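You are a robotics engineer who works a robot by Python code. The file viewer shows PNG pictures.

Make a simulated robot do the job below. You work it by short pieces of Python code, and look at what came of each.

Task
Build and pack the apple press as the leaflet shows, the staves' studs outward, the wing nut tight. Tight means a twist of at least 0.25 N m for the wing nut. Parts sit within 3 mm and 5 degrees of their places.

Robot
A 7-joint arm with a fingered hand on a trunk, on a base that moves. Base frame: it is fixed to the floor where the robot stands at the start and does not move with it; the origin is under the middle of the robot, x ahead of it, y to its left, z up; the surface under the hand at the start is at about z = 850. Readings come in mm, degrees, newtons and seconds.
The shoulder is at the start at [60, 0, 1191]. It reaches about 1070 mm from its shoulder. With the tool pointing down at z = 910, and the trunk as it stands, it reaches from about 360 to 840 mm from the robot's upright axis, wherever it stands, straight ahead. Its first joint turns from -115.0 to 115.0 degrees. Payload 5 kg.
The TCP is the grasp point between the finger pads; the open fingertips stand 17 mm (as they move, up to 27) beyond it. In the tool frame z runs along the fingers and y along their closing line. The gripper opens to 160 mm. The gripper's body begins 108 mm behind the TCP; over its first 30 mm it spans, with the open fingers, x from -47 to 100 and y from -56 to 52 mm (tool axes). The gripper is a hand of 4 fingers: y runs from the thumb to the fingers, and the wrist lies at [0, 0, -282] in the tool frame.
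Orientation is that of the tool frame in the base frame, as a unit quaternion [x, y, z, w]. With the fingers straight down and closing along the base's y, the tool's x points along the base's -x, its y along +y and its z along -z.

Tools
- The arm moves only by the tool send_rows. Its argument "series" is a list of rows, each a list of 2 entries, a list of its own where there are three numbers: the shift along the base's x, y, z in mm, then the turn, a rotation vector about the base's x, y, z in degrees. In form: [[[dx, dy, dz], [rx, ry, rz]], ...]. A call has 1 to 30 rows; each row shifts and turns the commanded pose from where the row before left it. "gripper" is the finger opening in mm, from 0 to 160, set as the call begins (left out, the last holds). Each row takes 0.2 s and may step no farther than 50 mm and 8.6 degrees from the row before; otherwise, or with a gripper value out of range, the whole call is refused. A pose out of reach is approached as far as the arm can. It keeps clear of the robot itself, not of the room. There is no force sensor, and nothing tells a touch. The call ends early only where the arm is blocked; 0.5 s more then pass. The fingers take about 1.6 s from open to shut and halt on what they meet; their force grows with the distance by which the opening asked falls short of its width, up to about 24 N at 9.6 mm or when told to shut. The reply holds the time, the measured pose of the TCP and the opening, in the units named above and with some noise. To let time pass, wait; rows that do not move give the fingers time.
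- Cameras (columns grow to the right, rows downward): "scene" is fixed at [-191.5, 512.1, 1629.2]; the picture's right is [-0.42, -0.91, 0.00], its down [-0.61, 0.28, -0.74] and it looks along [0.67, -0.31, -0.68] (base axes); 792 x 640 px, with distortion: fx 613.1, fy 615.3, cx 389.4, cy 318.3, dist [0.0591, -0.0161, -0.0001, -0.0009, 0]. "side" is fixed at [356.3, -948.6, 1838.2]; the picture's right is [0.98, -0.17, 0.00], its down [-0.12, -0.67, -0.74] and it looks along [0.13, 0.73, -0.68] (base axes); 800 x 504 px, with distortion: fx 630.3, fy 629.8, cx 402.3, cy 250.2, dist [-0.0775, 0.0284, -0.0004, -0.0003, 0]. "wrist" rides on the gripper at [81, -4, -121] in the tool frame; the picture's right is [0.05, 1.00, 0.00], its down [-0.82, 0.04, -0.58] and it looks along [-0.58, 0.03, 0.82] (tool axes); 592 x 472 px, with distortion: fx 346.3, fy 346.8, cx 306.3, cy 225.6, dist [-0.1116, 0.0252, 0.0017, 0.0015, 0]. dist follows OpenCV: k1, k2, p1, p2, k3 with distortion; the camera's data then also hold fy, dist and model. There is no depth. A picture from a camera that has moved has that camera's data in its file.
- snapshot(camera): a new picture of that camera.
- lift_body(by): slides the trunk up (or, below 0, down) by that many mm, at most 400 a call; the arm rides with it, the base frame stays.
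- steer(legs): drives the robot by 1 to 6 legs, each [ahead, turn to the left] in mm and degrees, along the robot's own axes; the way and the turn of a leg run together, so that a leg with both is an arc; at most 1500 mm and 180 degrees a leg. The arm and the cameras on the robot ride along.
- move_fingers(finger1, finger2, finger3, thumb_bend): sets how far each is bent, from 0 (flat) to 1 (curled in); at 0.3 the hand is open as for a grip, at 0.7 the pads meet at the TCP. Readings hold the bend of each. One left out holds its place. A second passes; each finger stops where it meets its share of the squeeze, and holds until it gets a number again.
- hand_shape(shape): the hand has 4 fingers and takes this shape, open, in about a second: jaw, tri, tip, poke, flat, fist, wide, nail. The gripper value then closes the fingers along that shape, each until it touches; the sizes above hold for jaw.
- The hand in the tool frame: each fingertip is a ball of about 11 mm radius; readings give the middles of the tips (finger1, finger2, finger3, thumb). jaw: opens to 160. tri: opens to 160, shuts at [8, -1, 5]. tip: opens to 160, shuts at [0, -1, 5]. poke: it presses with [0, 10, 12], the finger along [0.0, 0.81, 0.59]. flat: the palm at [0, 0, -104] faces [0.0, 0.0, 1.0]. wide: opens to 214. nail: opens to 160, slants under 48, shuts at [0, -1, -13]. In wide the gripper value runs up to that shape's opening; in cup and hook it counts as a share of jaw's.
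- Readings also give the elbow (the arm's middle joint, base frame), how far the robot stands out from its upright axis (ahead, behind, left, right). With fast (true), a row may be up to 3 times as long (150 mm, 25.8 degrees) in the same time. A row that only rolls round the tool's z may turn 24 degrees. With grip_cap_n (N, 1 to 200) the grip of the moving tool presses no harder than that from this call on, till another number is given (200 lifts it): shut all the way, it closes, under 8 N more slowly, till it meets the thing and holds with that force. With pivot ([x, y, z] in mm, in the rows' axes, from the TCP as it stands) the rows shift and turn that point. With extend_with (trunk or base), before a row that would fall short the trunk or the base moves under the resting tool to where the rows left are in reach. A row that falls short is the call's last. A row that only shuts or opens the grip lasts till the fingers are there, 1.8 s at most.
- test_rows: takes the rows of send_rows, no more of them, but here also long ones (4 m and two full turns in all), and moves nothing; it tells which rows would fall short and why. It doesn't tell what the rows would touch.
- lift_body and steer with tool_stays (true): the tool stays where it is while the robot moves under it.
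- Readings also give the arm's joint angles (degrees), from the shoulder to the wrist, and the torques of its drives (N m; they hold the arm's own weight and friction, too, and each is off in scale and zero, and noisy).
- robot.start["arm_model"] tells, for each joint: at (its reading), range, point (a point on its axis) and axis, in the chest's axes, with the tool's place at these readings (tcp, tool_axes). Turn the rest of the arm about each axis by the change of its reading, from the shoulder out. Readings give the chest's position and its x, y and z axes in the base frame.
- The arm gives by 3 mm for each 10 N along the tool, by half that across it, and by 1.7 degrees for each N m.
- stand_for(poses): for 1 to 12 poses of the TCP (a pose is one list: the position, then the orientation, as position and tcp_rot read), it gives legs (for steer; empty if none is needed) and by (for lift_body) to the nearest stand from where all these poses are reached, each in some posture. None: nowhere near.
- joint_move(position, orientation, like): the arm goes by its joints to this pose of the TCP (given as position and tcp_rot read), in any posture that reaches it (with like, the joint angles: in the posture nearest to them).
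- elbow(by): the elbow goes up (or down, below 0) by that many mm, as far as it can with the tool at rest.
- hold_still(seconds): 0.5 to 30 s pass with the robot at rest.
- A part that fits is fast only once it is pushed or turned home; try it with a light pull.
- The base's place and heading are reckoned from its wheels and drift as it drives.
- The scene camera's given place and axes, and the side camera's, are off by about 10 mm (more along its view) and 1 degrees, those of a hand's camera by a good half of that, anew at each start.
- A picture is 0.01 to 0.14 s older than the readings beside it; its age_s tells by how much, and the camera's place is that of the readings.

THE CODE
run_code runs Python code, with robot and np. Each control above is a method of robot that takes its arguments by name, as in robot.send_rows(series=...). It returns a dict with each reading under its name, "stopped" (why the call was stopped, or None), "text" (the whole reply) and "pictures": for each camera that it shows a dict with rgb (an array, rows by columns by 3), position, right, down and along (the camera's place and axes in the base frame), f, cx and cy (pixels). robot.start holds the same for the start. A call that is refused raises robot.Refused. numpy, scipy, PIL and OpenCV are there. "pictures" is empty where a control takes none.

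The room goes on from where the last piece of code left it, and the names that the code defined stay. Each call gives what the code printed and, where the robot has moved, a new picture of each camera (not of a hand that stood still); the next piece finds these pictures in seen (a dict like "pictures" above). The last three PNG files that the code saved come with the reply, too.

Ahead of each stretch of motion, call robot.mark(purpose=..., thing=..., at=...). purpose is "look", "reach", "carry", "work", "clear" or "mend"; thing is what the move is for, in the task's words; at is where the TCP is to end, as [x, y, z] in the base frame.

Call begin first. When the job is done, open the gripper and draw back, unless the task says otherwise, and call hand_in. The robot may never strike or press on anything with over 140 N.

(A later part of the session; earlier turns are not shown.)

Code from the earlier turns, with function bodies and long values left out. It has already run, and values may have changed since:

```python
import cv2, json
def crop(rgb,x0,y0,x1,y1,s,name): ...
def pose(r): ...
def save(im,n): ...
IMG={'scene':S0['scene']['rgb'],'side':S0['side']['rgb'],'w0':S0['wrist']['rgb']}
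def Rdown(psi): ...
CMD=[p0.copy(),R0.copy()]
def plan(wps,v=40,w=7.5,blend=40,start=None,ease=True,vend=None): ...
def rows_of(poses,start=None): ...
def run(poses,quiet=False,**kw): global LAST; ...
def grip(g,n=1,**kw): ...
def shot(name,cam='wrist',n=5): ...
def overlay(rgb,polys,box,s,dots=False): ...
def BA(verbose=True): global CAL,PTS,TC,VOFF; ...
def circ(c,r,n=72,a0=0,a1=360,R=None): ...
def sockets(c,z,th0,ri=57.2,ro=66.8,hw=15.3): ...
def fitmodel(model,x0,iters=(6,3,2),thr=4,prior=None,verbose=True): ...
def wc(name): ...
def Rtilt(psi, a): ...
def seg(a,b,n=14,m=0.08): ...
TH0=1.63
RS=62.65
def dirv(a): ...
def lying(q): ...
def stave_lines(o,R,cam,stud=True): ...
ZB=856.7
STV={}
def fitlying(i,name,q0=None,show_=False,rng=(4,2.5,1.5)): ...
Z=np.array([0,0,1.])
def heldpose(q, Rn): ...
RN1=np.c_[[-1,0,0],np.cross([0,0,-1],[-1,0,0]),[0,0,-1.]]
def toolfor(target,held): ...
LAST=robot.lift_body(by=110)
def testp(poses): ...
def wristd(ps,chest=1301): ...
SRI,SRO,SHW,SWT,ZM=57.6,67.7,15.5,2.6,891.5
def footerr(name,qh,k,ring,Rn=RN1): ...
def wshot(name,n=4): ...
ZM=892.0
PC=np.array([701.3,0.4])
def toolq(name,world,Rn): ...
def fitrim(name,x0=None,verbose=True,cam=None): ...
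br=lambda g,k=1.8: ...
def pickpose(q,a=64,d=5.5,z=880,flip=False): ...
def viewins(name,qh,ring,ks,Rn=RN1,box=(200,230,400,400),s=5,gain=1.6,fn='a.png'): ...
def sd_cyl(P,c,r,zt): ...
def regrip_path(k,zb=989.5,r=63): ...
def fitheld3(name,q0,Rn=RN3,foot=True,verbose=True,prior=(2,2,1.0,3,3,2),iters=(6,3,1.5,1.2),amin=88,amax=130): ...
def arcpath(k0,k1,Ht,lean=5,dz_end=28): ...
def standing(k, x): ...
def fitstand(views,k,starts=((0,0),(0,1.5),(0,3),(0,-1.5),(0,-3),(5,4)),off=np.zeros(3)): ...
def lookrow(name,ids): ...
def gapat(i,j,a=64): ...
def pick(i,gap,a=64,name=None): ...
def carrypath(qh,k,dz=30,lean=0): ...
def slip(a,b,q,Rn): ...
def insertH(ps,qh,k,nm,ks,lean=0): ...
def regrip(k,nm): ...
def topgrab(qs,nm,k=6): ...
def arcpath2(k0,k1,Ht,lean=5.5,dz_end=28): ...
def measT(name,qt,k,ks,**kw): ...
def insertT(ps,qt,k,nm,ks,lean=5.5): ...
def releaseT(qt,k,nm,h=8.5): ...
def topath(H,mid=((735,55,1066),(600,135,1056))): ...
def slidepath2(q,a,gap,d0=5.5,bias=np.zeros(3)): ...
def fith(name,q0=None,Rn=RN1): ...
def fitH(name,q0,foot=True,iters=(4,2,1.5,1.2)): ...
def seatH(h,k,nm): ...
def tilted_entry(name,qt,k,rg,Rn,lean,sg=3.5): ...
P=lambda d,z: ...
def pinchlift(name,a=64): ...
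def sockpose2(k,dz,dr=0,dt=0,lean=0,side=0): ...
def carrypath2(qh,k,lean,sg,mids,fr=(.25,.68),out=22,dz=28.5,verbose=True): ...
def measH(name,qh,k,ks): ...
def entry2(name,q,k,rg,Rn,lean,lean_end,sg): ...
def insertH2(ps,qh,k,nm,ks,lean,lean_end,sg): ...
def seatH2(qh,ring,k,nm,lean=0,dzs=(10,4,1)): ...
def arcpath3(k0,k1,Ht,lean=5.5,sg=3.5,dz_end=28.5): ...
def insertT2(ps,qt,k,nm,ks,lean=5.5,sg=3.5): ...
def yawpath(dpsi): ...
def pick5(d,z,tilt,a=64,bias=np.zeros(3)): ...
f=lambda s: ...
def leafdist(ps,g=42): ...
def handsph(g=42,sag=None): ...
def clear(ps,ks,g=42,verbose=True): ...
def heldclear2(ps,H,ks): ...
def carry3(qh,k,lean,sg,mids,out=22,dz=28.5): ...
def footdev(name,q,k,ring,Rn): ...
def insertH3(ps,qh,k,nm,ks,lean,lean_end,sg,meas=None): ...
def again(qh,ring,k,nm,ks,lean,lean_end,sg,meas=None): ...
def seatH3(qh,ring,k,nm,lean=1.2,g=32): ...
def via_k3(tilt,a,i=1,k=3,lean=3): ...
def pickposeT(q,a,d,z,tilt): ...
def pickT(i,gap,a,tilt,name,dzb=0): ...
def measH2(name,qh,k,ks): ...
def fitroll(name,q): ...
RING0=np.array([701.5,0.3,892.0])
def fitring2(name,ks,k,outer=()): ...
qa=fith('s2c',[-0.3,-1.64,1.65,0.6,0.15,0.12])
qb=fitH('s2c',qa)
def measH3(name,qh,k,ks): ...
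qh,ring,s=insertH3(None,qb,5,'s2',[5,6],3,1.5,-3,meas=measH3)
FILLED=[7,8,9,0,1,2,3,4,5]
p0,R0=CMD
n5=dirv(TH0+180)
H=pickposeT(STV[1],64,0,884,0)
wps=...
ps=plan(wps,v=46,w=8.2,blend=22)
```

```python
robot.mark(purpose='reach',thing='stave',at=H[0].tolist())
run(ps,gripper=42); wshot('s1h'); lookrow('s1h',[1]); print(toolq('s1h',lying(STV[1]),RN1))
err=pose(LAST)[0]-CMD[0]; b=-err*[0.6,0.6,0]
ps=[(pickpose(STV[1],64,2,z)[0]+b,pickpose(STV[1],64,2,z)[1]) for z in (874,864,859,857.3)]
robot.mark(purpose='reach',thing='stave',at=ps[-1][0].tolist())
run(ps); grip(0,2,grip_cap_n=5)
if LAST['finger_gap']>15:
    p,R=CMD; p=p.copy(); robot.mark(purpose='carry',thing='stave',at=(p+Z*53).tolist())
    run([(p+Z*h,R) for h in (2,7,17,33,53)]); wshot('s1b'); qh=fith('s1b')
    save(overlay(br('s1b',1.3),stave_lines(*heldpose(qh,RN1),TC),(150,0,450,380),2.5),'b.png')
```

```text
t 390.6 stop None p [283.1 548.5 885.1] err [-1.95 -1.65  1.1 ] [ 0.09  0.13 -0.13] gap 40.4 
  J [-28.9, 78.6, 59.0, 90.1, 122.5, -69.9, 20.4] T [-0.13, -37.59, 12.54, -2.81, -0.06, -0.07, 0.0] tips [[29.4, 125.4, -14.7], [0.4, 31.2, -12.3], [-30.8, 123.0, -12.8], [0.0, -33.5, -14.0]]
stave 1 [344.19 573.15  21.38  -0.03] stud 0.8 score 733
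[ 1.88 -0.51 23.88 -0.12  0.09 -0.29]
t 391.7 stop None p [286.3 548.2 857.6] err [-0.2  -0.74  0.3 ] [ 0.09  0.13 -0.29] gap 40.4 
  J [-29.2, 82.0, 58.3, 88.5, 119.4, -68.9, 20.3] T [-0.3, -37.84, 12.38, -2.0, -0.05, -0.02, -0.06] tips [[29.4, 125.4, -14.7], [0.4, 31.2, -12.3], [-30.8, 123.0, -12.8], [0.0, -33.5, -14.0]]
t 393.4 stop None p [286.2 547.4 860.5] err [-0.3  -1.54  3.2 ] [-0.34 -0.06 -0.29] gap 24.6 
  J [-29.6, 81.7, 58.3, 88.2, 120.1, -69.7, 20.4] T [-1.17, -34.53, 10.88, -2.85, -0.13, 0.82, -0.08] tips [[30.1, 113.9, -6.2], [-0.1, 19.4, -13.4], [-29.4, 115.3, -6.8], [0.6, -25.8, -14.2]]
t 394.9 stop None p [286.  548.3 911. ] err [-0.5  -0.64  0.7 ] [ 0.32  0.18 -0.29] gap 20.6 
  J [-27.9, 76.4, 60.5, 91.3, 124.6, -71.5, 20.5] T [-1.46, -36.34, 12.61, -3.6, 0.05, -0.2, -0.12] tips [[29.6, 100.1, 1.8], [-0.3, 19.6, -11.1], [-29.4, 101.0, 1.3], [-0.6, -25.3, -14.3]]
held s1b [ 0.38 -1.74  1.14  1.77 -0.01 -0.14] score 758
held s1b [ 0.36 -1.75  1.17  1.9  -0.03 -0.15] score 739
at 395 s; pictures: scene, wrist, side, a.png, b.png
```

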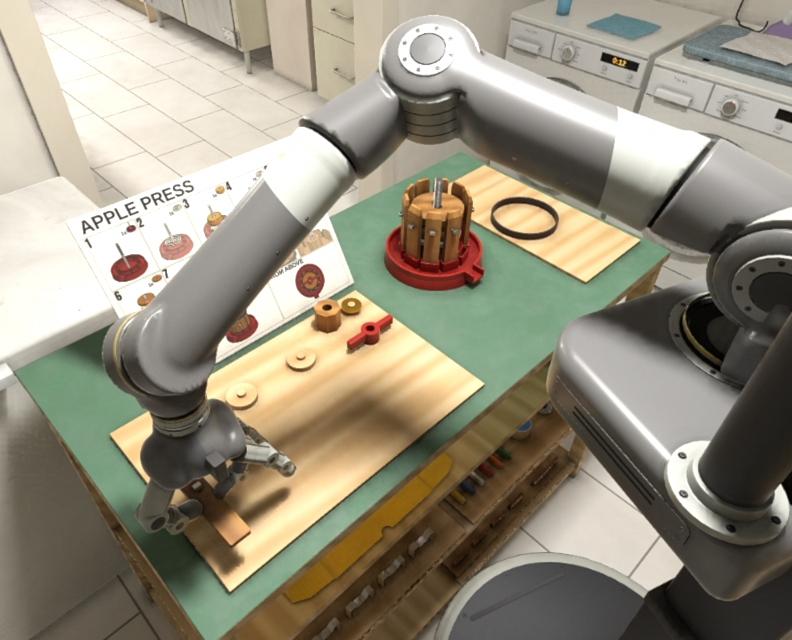

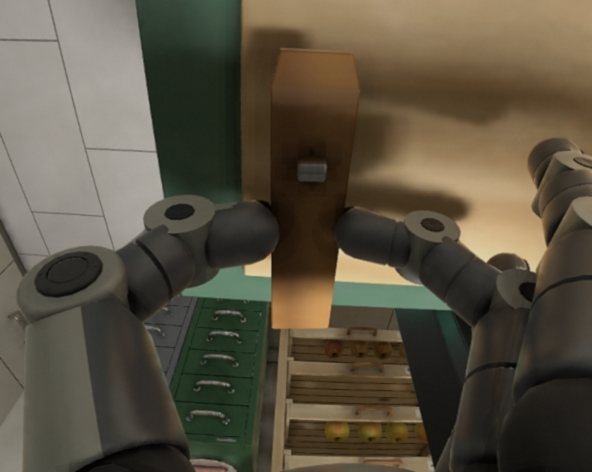

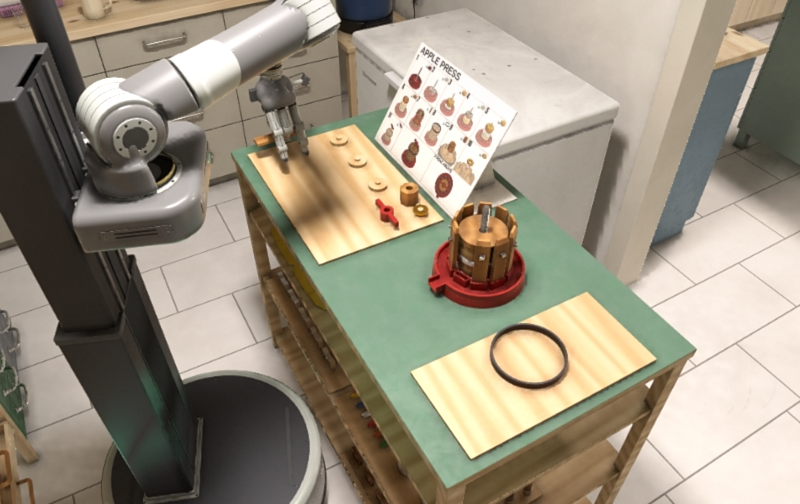

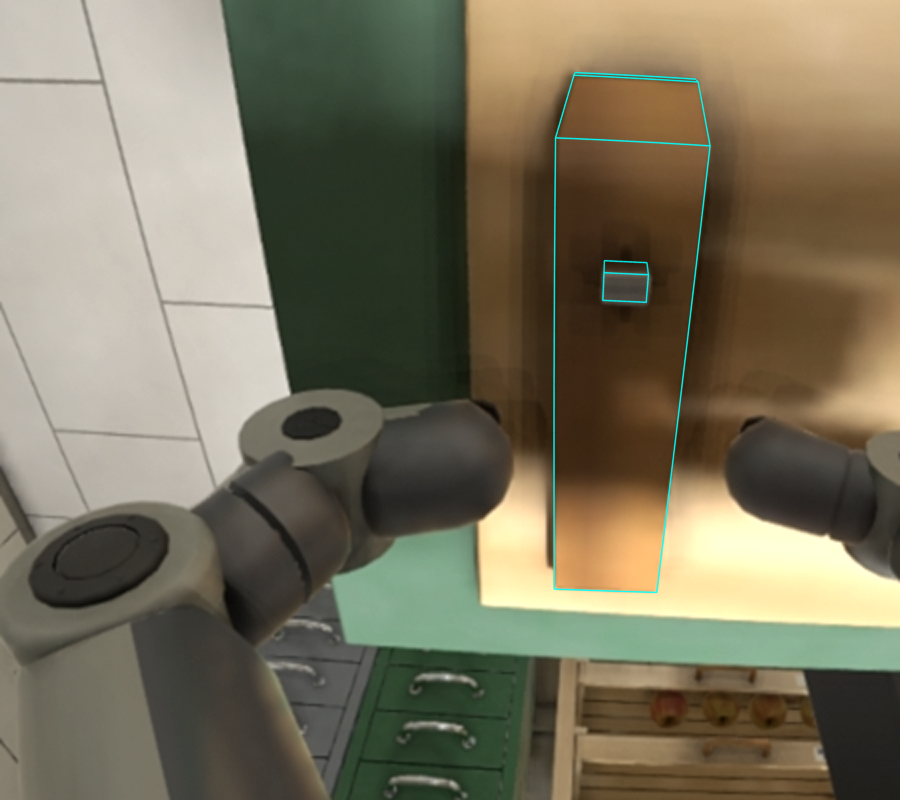

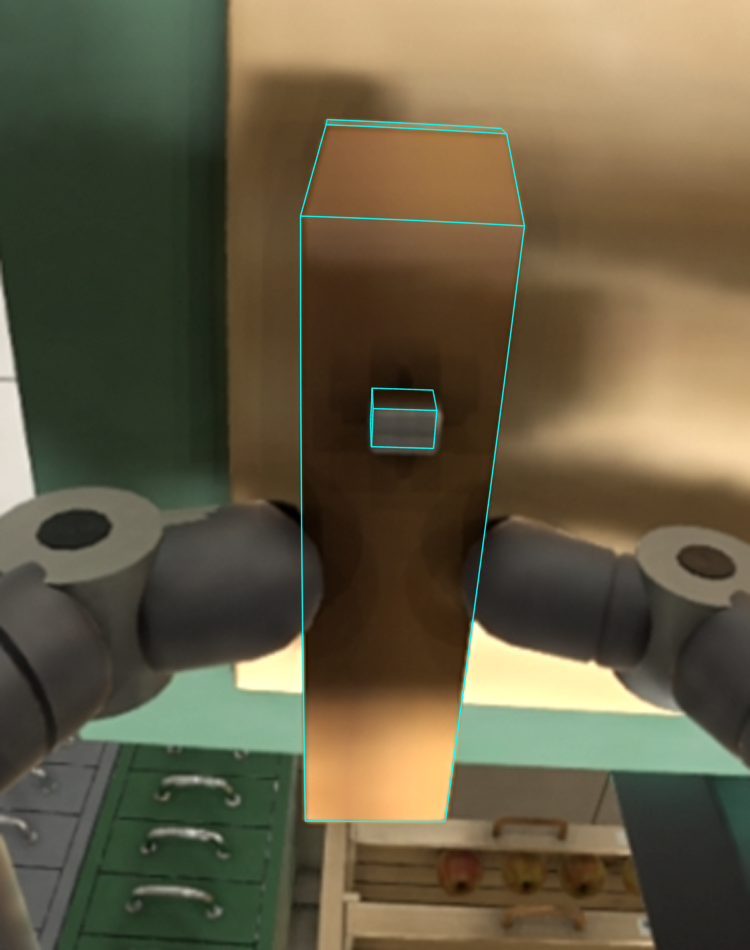

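```python
for nm in ('s9d','s8d','s7d','s6c','s6d'):
    a=fitring2(nm,[5,6,7],6); b=fitring2(nm,[6],6); n=dirv(TH0+216); print(nm,'diff r,t,z',np.round([(b-a)@n,(b-a)@np.cross(Z,n),(b-a)[2]],2))
qh[3]=0.8; Hh=heldpose(qh,RN1); T3=toolfor(sockpose2(6,.6,0,0,1.5,0),Hh)
ps=carry3(qh,6,3.5,-2.5,[(410,320,965,-68,4),(520,75,975,-62,24),(572,-50,975,-53,64)],out=25)
print(robot.test_rows(series=rows_of(ps+[T3]))['text']); cl=clear(ps+[T3],FILLED,g=21)
heldclear2([toolfor(sockpose2(6,dz,0,dt,l,sd),Hh) for dz,dt,l,sd in((24,-1,3.5,-2.5),(21,1,3.5,-2.5),(15,0,2,-1))],Hh,[5,7]); clear([T3],FILLED,g=31)
```

```text
ring2 [701.52   0.31 892.01]
ring2 [701.44   0.4  892.01]
s9d diff r,t,z [ 0.   -0.12 -0.  ]
ring2 [701.27   0.93 892.15]
ring2 [701.7    0.34 892.15]
s8d diff r,t,z [0.02 0.73 0.  ]
ring2 [701.93   0.33 892.3 ]
ring2 [702.09   0.07 892.29]
s7d diff r,t,z [ 0.03  0.31 -0.01]
ring2 [701.85   0.7  892.44]
ring2 [702.02   0.5  892.47]
s6c diff r,t,z [-0.01  0.27  0.03]
ring2 [701.75   0.23 892.15]
ring2 [702.09  -0.19 892.21]
s6d diff r,t,z [-0.02  0.54  0.06]
25 352
every row is in reach
[('table', 34), ('table', 40), ('table', 48), ('table', 55), ('table', 63), ('table', 71), ('table', 78), ('table', 79), ('table', 77), ('table', 75), ('table', 73), ('table', 71), ('table', 70), ('table', 67), ('table', 60), ('st4', 51), ('st5', 41), ('st5', 39), ('table', 38), ('table', 35), ('base', 32), ('base', 16), ('base', 13), ('base', 9), ('stack', 5)]
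[('st7', 47.0, 56), ('st7', 55.2, 56), ('st5', 51.2, 72), ('st5', 40.5, 72), ('st5', 32.7, 70), ('st7', 17.0, 69), ('st5', 6.1, 12)]
leaflet 194
every row is in reach
fingertips at the last pose, as now bent (base frame): [[710.0, -122.0, 971.0], [652.0, -65.0, 941.0], [711.0, -122.0, 911.0], [623.0, -31.0, 941.0]]
[('table', 43.5, 36), ('table', 49.9, 36), ('table', 58.0, 36), ('table', 66.0, 36), ('table', 74.0, 36), ('nut', 76.6, 56), ('nut', 69.9, 56), ('nut', 73.5, 56), ('nut', 76.4, 56), ('nut', 82.0, 56), ('nut', 86.5, 70), ('st4', 65.2, 44), ('st5', 41.7, 44), ('st5', 27.4, 44), ('st5', 21.7, 56), ('st5', 24.5, 56), ('st7', 35.4, 56), ('st7', 35.7, 56), ('st7', 47.0, 56), ('st7', 55.2, 56), ('st5', 51.2, 72), ('st5', 40.5, 72), ('st5', 32.7, 70), ('st7', 17.0, 69), ('st5', 6.1, 12), ('st5', 3.3, 12)]
[('base', 1), ('base', -1), ('base', -7)]
[('st5', 2.2, 12)]
at 395 s; pictures: scene, wrist, side
```

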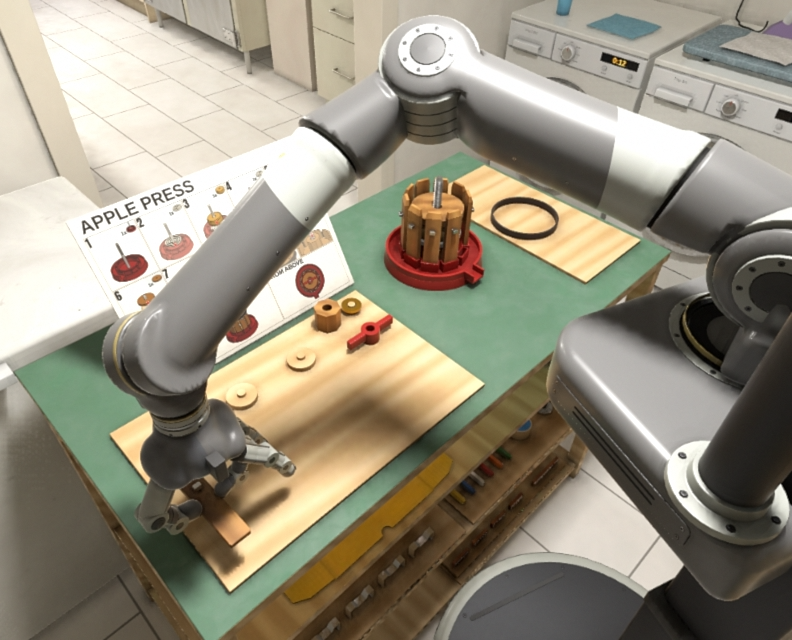

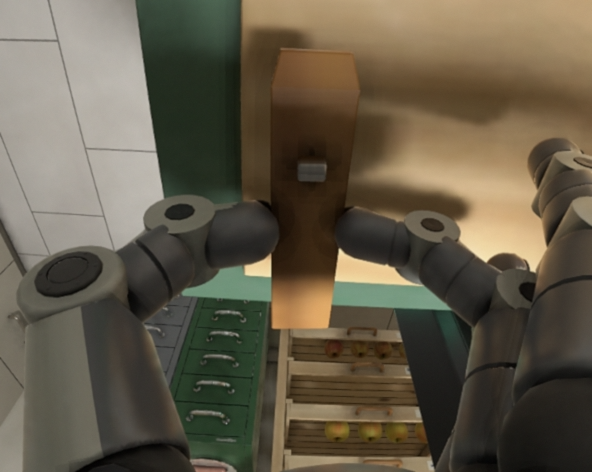

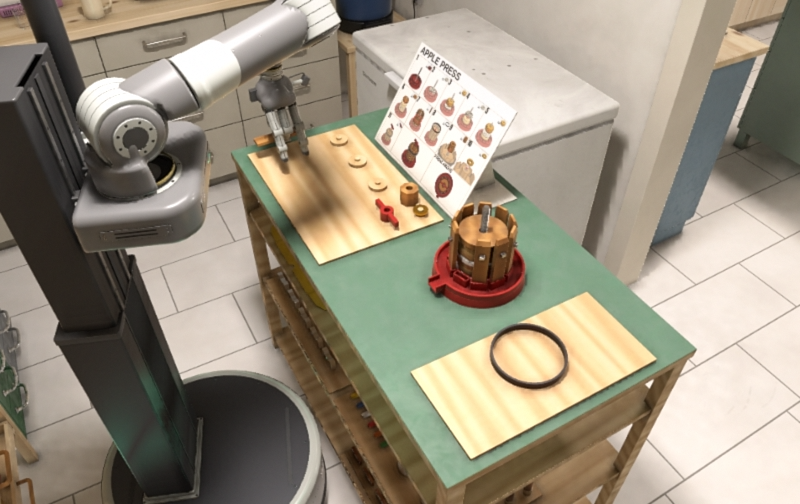

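```python
def fitring3(name,k):
    c=wc(name); rgb=IMG[name]; n=dirv(TH0+36*k); t=np.cross(Z,n); tgt=np.array([*PC,ZM])+RS*n; ray=tgt-c.t; ray/=np.linalg.norm(ray); e1=np.cross(ray,Z); e1/=np.linalg.norm(e1); e2=np.cross(ray,e1)
    X=lambda y:RING0+y[0]*e1+y[1]*e2
    def f(y):
        x=X(y); S=sockets(x[:2],x[2],TH0,SRI,SRO,SHW); out=[(rgb,c,seg(S[k][2],S[k][3],12,.15),'edge')]
        for s in(-1,1):
            a=x+n*(SRO+SWT)+t*s*(SHW+SWT); out.append((rgb,c,seg(a-Z*3,a-Z*19,10,0),'edge'))
        return out
    y=fitmodel(f,[0,0],iters=(3,2,1.2),thr=1.5,prior=[1.5,1.5],verbose=False); return X(y)
D=[]
for nm in ('s9d','s8d','s7d','s6c','s6d','s9c','s7c'):
    a=fitring2(nm,[5,6,7],6); b=fitring3(nm,6); n=dirv(TH0+216); D.append([(b-a)@n,(b-a)@np.cross(Z,n),(b-a)[2]])
D=np.array(D); print(D.round(2))
```

```text
ring2 [701.52   0.31 892.01]
ring2 [701.27   0.93 892.15]
ring2 [701.93   0.33 892.3 ]
ring2 [701.85   0.7  892.44]
ring2 [701.75   0.23 892.15]
ring2 [701.92   0.31 892.28]
ring2 [702.12   0.1  892.31]
[[-0.01  0.17  0.01]
 [-0.02 -0.35  0.  ]
 [ 0.   -0.26 -0.01]
 [-0.04 -0.14  0.02]
 [-0.07 -0.36  0.03]
 [-0.06 -0.28  0.04]
 [-0.07 -0.49  0.04]]
at 395 s; pictures: none, as the robot has not moved
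```

```python
import inspect
def measH4(name,qh,k,ks):
    qh=fitH(name,qh); r2=fitring2(name,ks,k); r3=fitring3(name,k)
    n=dirv(TH0+36*k); t=np.cross(Z,n)
    print('ring2-ring3 tang %.2f rad %.2f'%((r2-r3)@t,(r2-r3)@n))
    ring=(r2+r3)/2; footerr(name,qh,k,ring); return qh,ring
qh,ring,s=insertH3(ps,qh,6,'s1',[6],3.5,1.5,-2.5,meas=measH4)
print(qh,ring,s)
```

```text
t 401.0 stop None p [648.1 -44.5 968.2] err [-1.81 -0.52 -0.08] [ 0.13 -0.18 -0.05] gap 19.8 
  J [84.1, 106.5, 51.9, 102.6, 43.2, 40.6, -90.9] T [0.14, -25.43, 13.56, 6.61, 0.15, 2.1, -0.16] tips [[29.6, 100.1, 1.8], [0.8, 18.7, -12.1], [-30.1, 99.6, 2.6], [-0.6, -25.3, -14.3]]
held3 s1c [ 0.5  -2.42  1.26  0.76  0.84  0.03] n 101 med 0.31
ring2 [701.31   0.88 892.18]
ring2-ring3 tang 0.34 rad 0.01
foot: radial 0.44 tangent -1.13 above mouth 6.94 | lean out 4.54 side -2.62 yaw -0.07
held3 s1d [ 0.47 -2.43  1.48  0.59  0.81  0.02] n 93 med 0.24
ring2 [702.15  -0.58 891.98]
ring2-ring3 tang 0.83 rad 0.02
foot: radial -0.05 tangent -1.13 above mouth 3.53 | lean out 3.29 side -2.64 yaw -0.17
t 403.4 stop None p [650.8 -43.4 955.9] err [-1.35 -2.24  1.32] [ 0.14 -0.09  0.22] gap 19.8 
  J [83.4, 106.5, 51.7, 101.9, 43.2, 38.6, -91.7] T [-0.09, -25.43, 13.76, 6.18, -0.05, 2.32, -0.08] tips [[29.6, 100.1, 1.8], [0.8, 18.7, -12.1], [-30.1, 99.6, 2.6], [-0.9, -25.4, -12.5]]
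slip px: edges [0.05 0.3 ] stud [0.   0.75]
foot: radial -0.24 tangent -0.54 above mouth -6.20 | lean out 2.26 side -0.73 yaw 0.18
[ 0.47 -2.43  1.48  0.59  0.81  0.02] [701.91  -0.25 891.99] 0.75
at 403 s; pictures: scene, wrist, side, b.png, a.png
```

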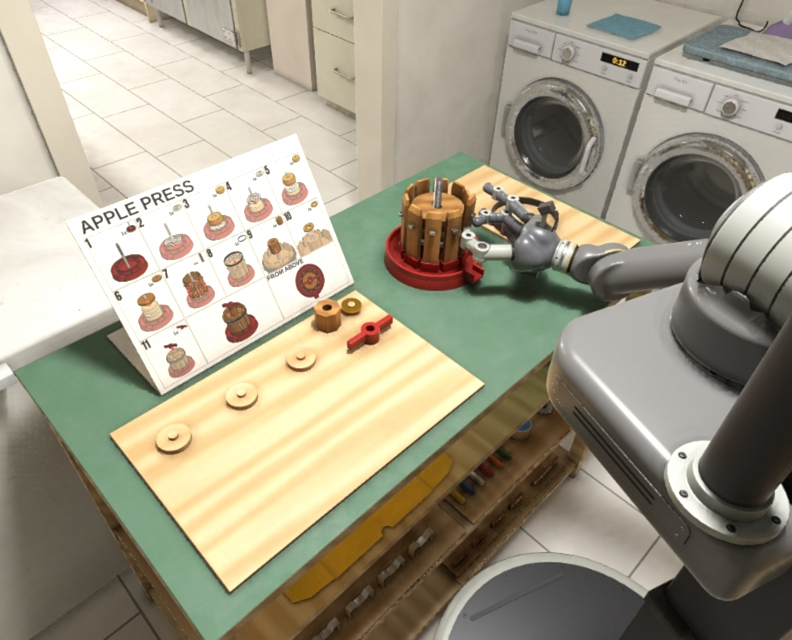

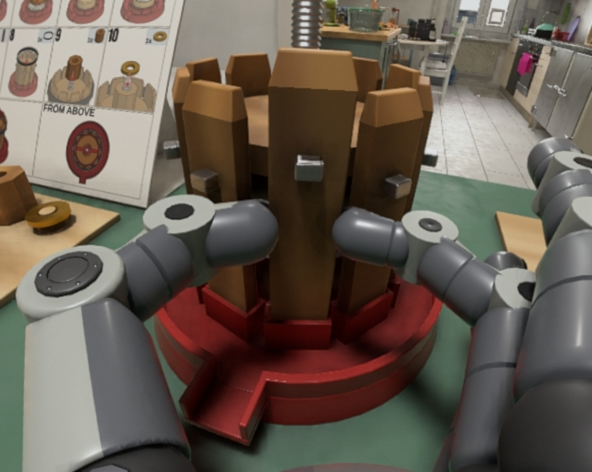

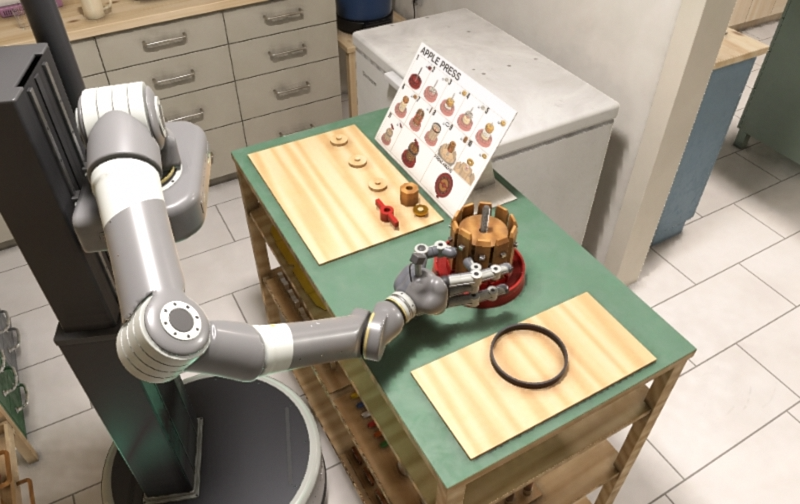

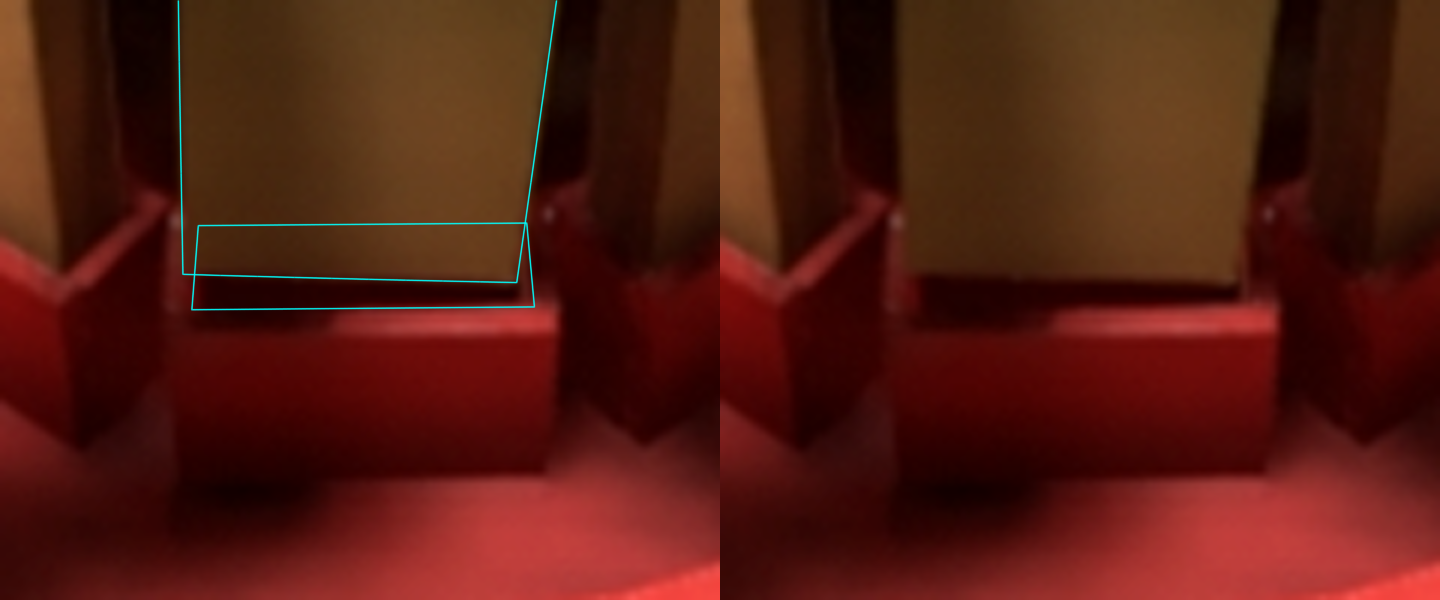

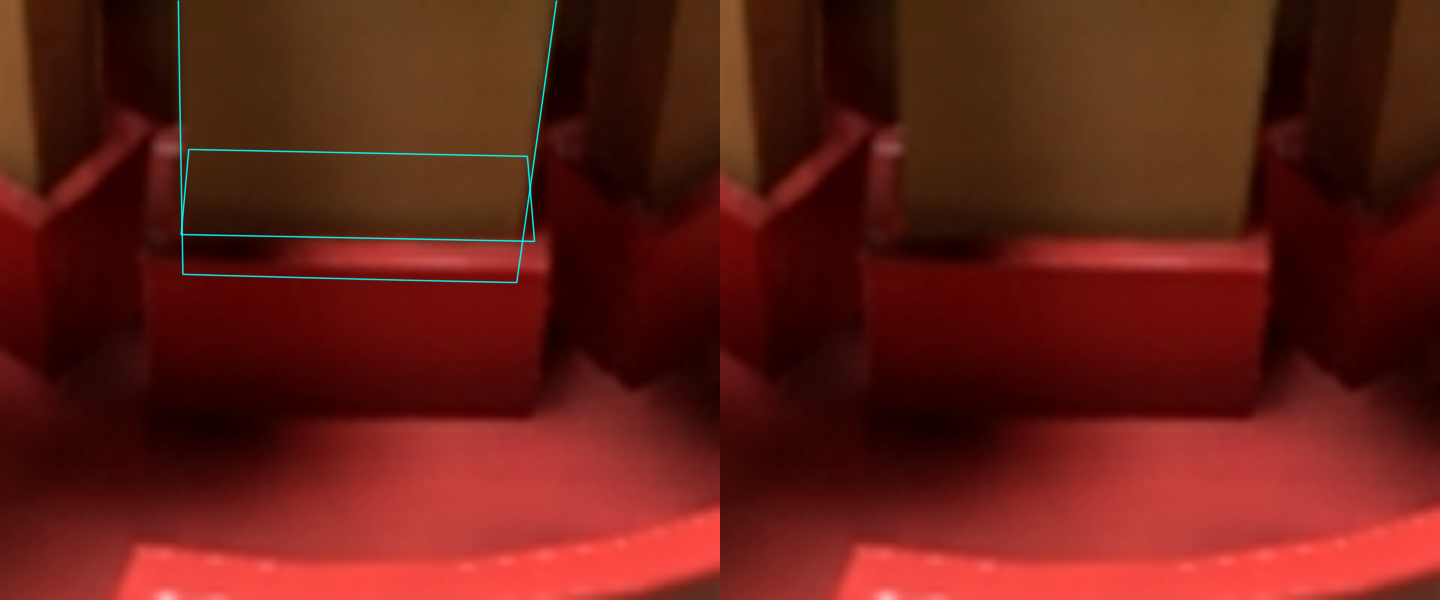

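```python
x=seatH3(qh,ring,6,'s1',lean=1.5,g=31); print(x)
```

```text
t 404.5 stop None p [650.9 -40.9 939.8] err [-1.32 -1.32  0.04] [ 0.05 -0.03  0.2 ] gap 19.8 
  J [82.9, 107.6, 51.1, 100.4, 42.3, 38.8, -92.5] T [-0.89, -25.48, 13.13, 6.42, 0.08, 1.9, -0.16] tips [[29.6, 100.1, 1.8], [0.8, 18.7, -12.1], [-30.1, 99.6, 2.6], [-0.9, -25.4, -12.5]]
t 406.2 stop None p [651.2 -40.5 939.9] err [-1.02 -0.92  0.14] [-0.01 -0.13  0.14] gap 30.6 
  J [82.9, 107.7, 51.1, 100.4, 42.4, 38.7, -92.6] T [-0.44, -26.49, 12.74, 6.7, 0.07, 2.14, -0.11] tips [[30.2, 121.9, -11.6], [-0.2, 26.8, -12.3], [-30.3, 123.6, -15.2], [0.0, -27.6, -13.0]]
socket 6 dz,lean,dr,dt,side [ 0.22 -0.23 -0.38 -1.08  0.05] score 744
[ 0.22 -0.23 -0.38 -1.08  0.05]
at 406 s; pictures: scene, wrist, side, a.png
```

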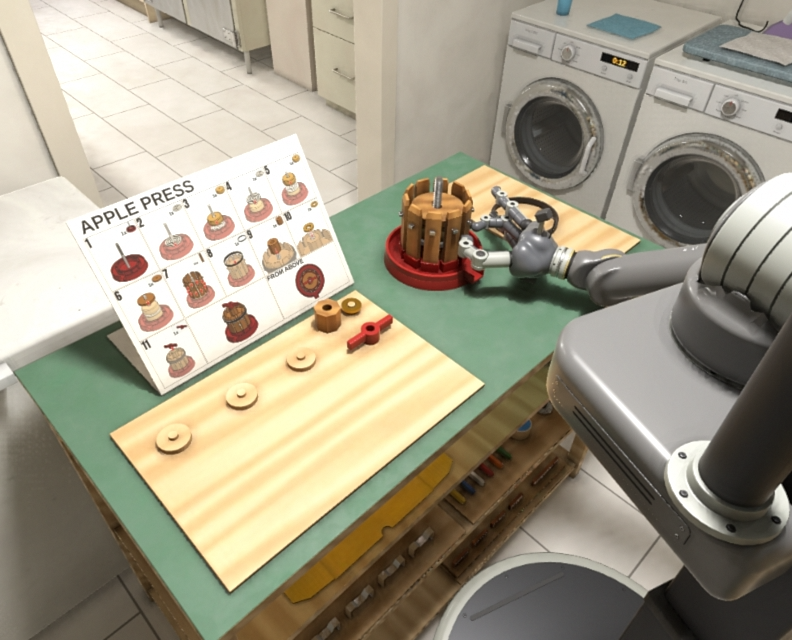

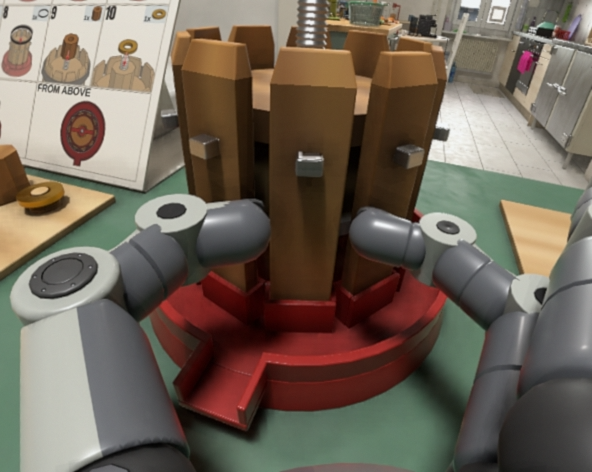

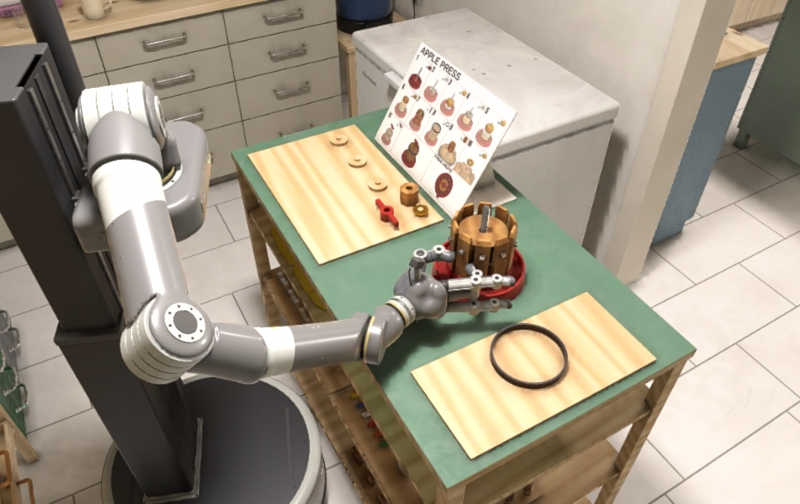

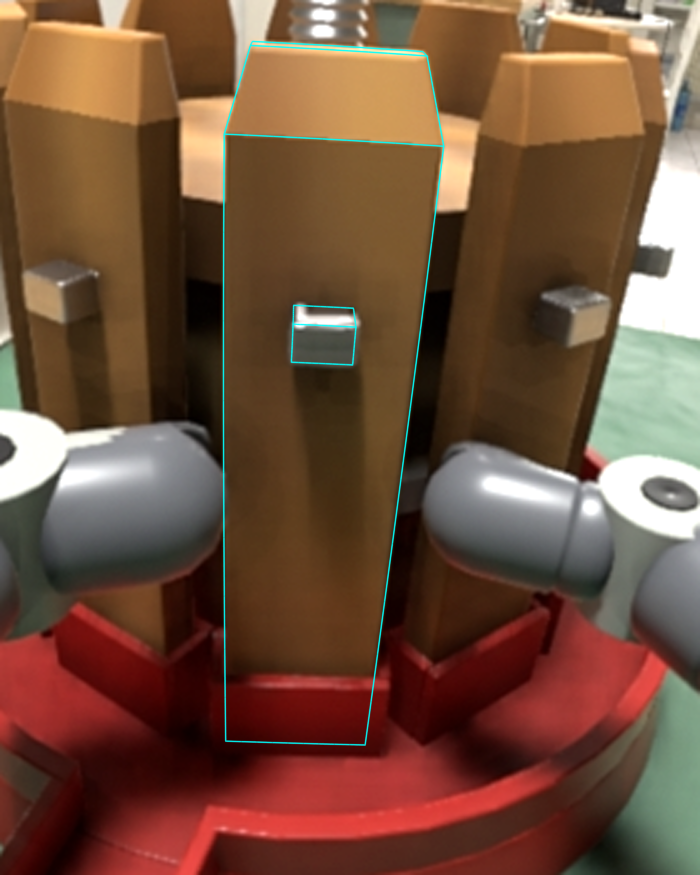

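```python
FILLED=list(range(10))
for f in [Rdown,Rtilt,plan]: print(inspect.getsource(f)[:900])
print(VOFF['scene'],VOFF['side'])
shot('sc30','scene'); shot('sd30','side')
a=cv2.resize(IMG['sd30'][310:400,475:585],None,fx=7,fy=7,interpolation=cv2.INTER_CUBIC)
save(a,'a.png')
crop(IMG['s1f'],0,0,170,190,6,'b.png')
crop(IMG['sc30'],60,130,360,400,4,'c.png')
```

```text
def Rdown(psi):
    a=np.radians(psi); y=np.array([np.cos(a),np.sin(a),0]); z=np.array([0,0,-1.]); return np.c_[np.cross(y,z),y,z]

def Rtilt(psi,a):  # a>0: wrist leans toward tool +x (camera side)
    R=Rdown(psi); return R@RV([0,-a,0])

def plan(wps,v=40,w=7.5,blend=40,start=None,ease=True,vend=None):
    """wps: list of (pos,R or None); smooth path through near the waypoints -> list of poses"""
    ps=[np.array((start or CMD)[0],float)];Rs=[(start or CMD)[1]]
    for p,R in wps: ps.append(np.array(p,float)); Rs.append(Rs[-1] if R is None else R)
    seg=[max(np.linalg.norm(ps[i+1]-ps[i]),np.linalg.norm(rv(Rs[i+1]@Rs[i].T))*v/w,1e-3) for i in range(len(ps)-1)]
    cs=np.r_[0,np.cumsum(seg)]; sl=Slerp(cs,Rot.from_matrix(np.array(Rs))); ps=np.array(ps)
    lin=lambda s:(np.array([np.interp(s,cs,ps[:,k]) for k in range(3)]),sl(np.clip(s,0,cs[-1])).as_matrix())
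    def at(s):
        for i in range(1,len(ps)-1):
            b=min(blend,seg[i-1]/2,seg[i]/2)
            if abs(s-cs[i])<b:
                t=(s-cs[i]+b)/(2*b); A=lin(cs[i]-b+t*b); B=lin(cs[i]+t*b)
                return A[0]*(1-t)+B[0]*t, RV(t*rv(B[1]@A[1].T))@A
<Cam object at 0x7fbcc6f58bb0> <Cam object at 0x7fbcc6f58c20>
at 406 s; pictures: a.png, b.png, c.png
```

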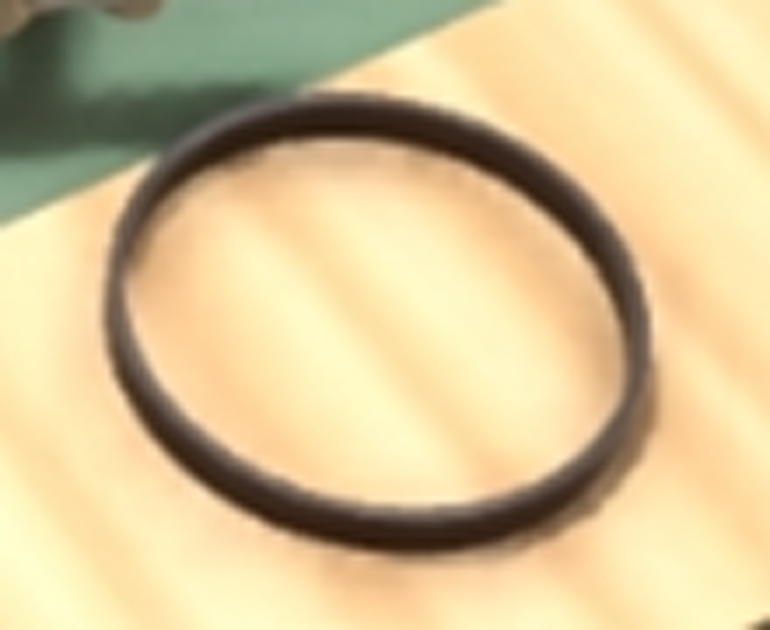

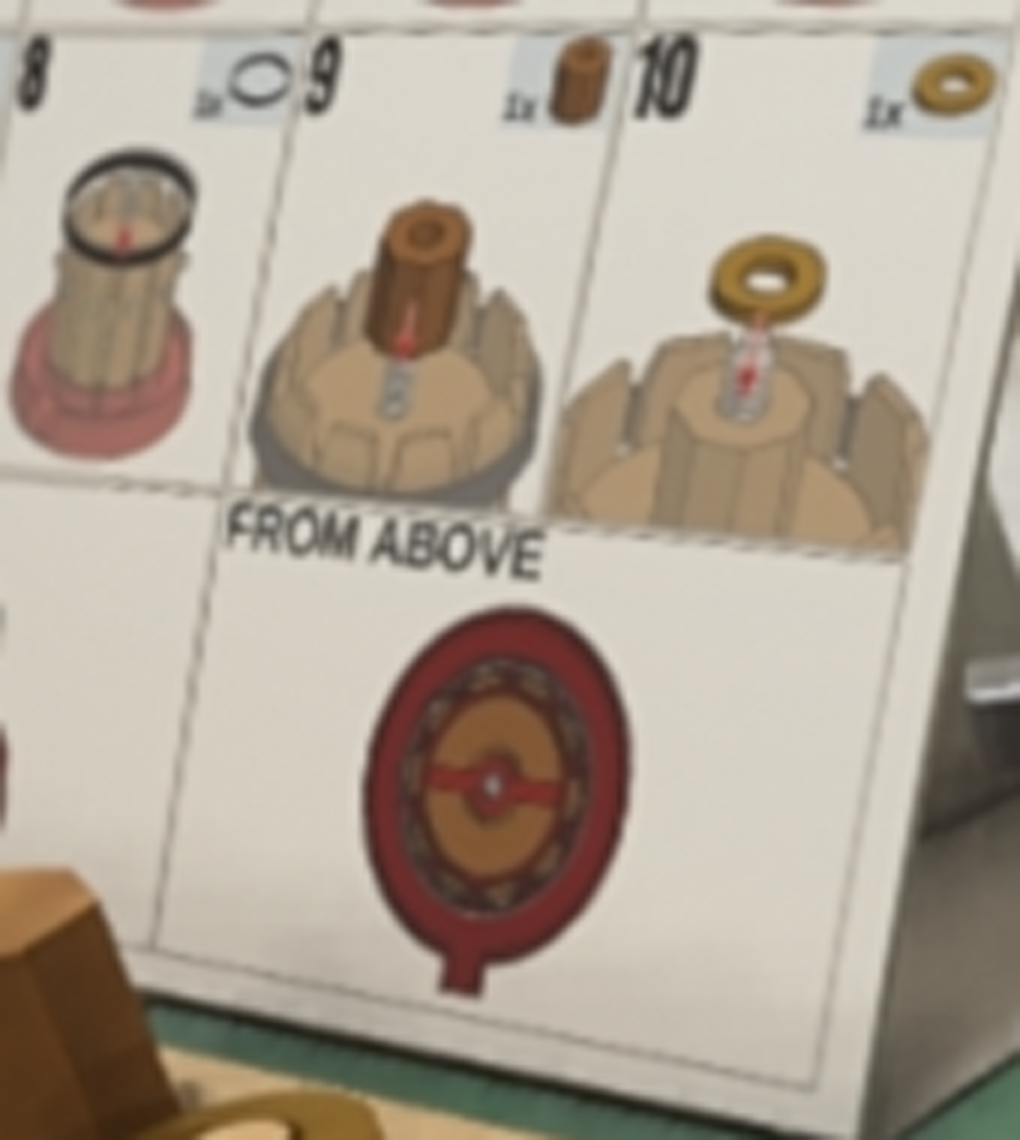

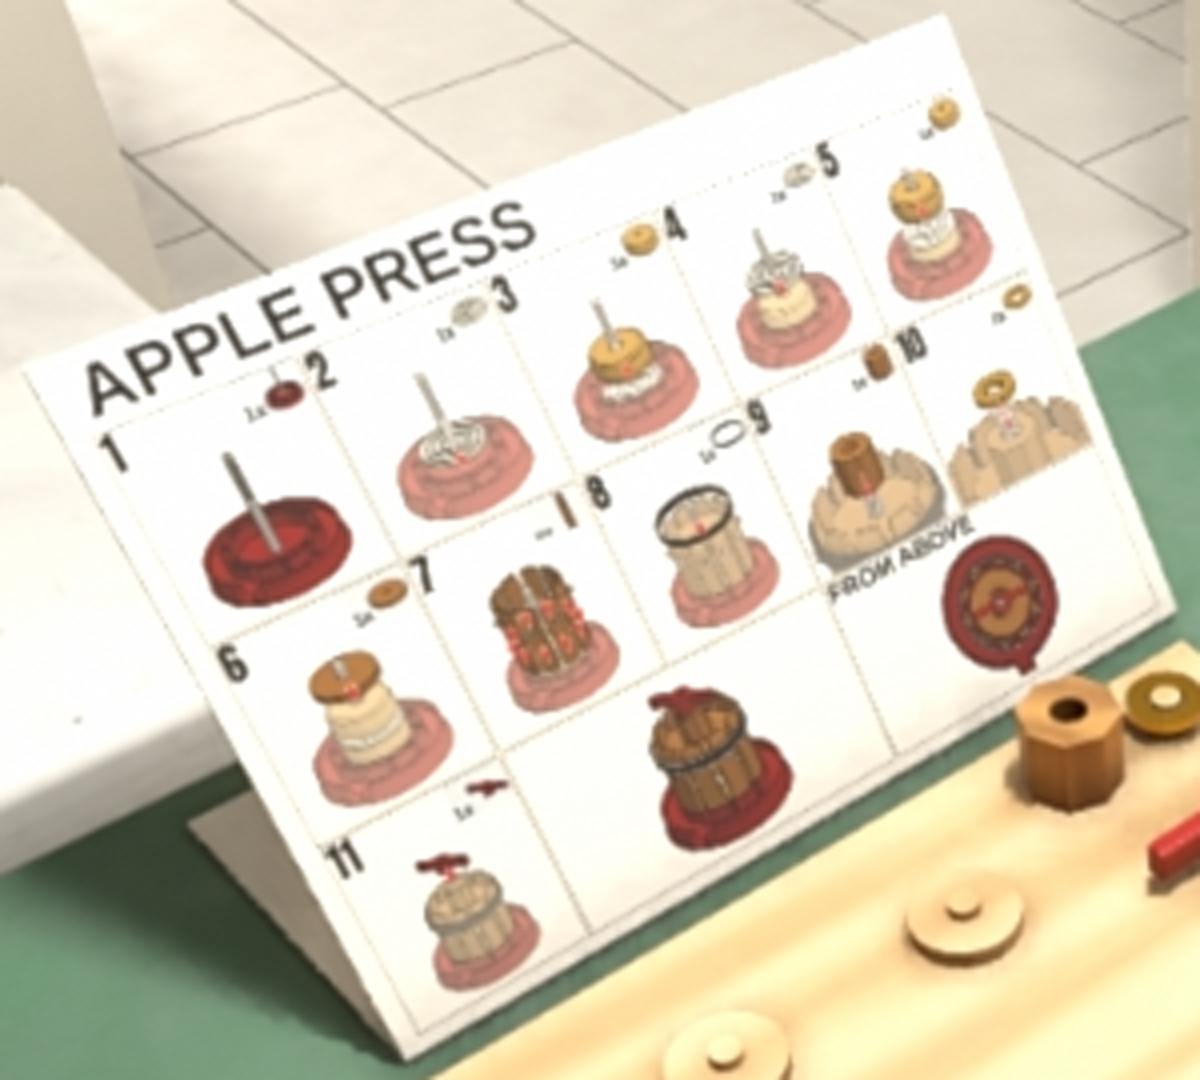

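```python
def hoopmodel(views,zb=ZB):
    def f(x):  # cx,cy,ro,ri,h
        out=[]
        for rgb,c in views:
            az=np.degrees(np.arctan2(c.t[1]-x[1],c.t[0]-x[0]))
            top=[x[0],x[1],zb+x[4]]; bot=[x[0],x[1],zb]
            out+=[(rgb,c,circ(top,x[2],40,az+100,az+260),'edge'),(rgb,c,circ(top,x[3],40,az-75,az+75),'edge'),
                  (rgb,c,circ(bot,x[2],40,az-75,az+75),'edge'),(rgb,c,circ(bot,x[3],40,az+115,az+245),'edge')]
        return out
    return f
f=hoopmodel([(IMG['sd30'],VOFF['side'])]); xh=fitmodel(f,[738,-256,75,71,12.8],iters=(3,2,1.5),prior=[20,20,5,5,5])
save(overlay(IMG['sd30'],[c.proj(P) for _,c,P,_ in f(xh)],(475,310,585,400),7),'a.png')
n6=dirv(TH0+36*6)
p0=CMD[0].copy(); R0=CMD[1].copy()
ps=plan([(p0+n6*34+Z*4,R0),(np.array([640,-140,975.]),Rtilt(-52,-50)),(np.array([xh[0]-4,xh[1]-2,950.]),Rdown(-52))],v=42,w=7.8,blend=30)
print(len(ps)); testp(ps); clear(ps,FILLED,g=31); print(min(wristd(ps)))
```

```text
fit [ 740.21 -244.9    78.71   67.27  -14.64] n 144 med 0.32
15
every row is in reach
[('st6', 10.1, 70), ('table', 27.1, 66), ('st6', 29.7, 72), ('st6', 35.5, 72), ('st6', 45.3, 72), ('st6', 54.6, 13), ('st6', 63.3, 15), ('st6', 68.0, 15), ('st7', 70.7, 15), ('st7', 73.5, 15), ('table', 79.9, 36), ('table', 79.8, 36), ('table', 79.9, 36), ('table', 79.9, 36), ('table', 80.0, 36)]
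507
at 406 s; pictures: scene, wrist, side, a.png
```

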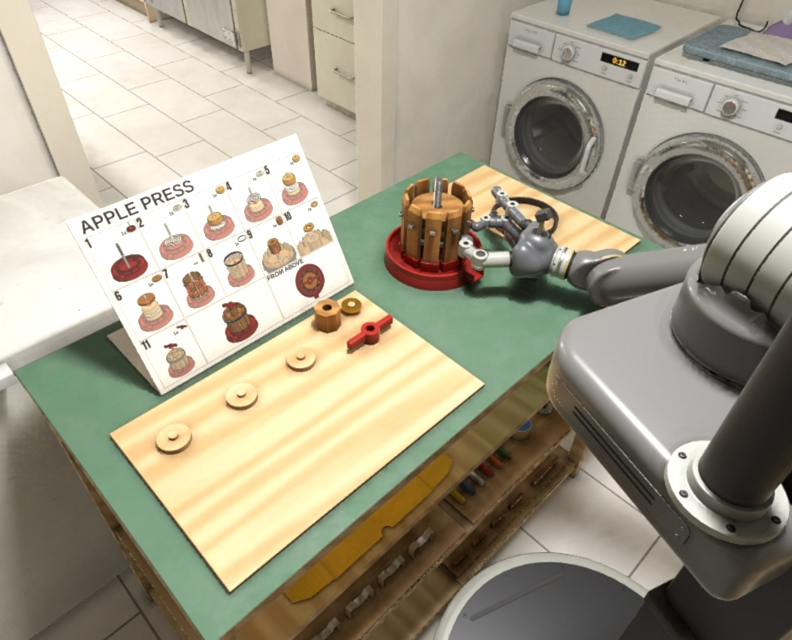

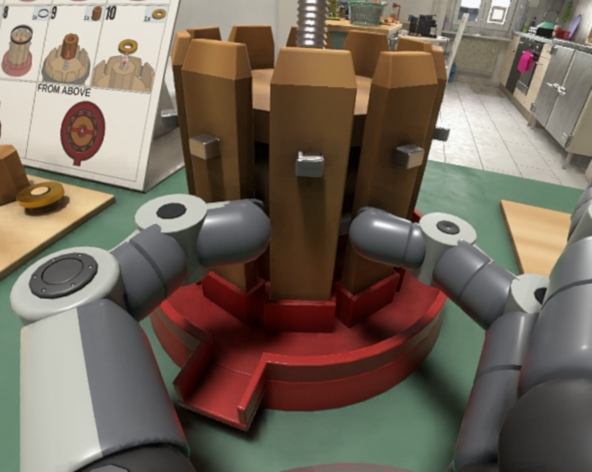

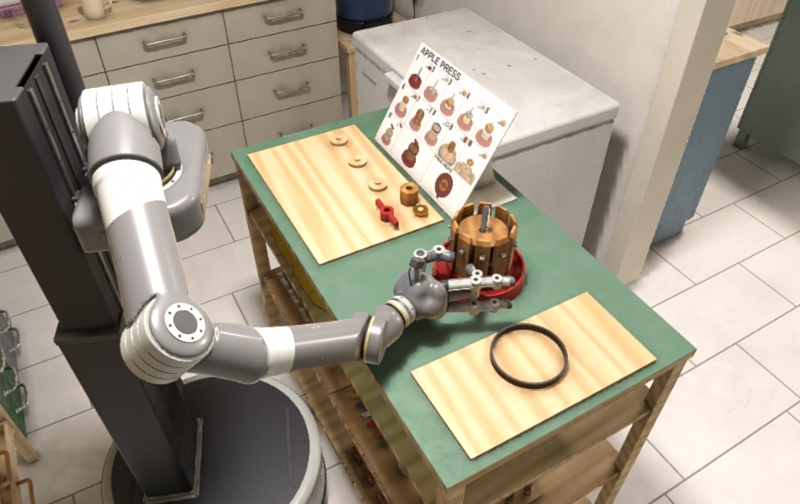

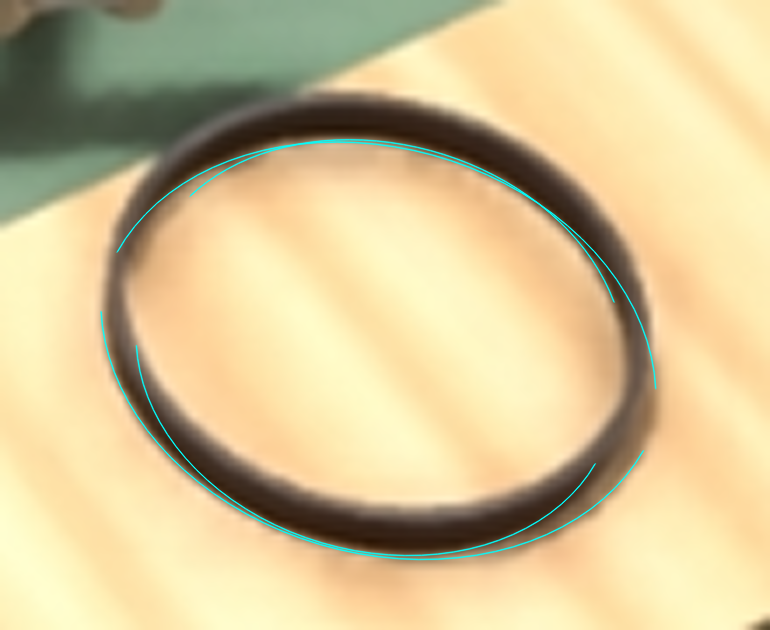

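```python
def hoopmodel(views,zb=ZB):
    def f(x):  # cx,cy,ro,ri,h
        out=[]
        for rgb,c in views:
            az=np.degrees(np.arctan2(c.t[1]-x[1],c.t[0]-x[0]))
            top=[x[0],x[1],zb+x[4]]; bot=[x[0],x[1],zb]
            out+=[(rgb,c,circ(top,x[2],40,az+100,az+260),'down'),(rgb,c,circ(top,x[3],40,az-75,az+75),'up'),
                  (rgb,c,circ(bot,x[2],40,az-75,az+45),'down'),(rgb,c,circ(bot,x[3],40,az+115,az+245),'up')]
        return out
    return f
f=hoopmodel([(IMG['sd30'],VOFF['side'])]); xh=fitmodel(f,[738,-250,75,71,12.8],iters=(5,3,2,1.5),prior=[20,20,5,5,5])
save(overlay(IMG['sd30'],[c.proj(P) for _,c,P,_ in f(xh)],(475,310,585,400),7),'a.png')
```

```text
fit [ 736.35 -246.74   74.58   70.4    14.65] n 155 med 0.09
at 406 s; pictures: a.png
```

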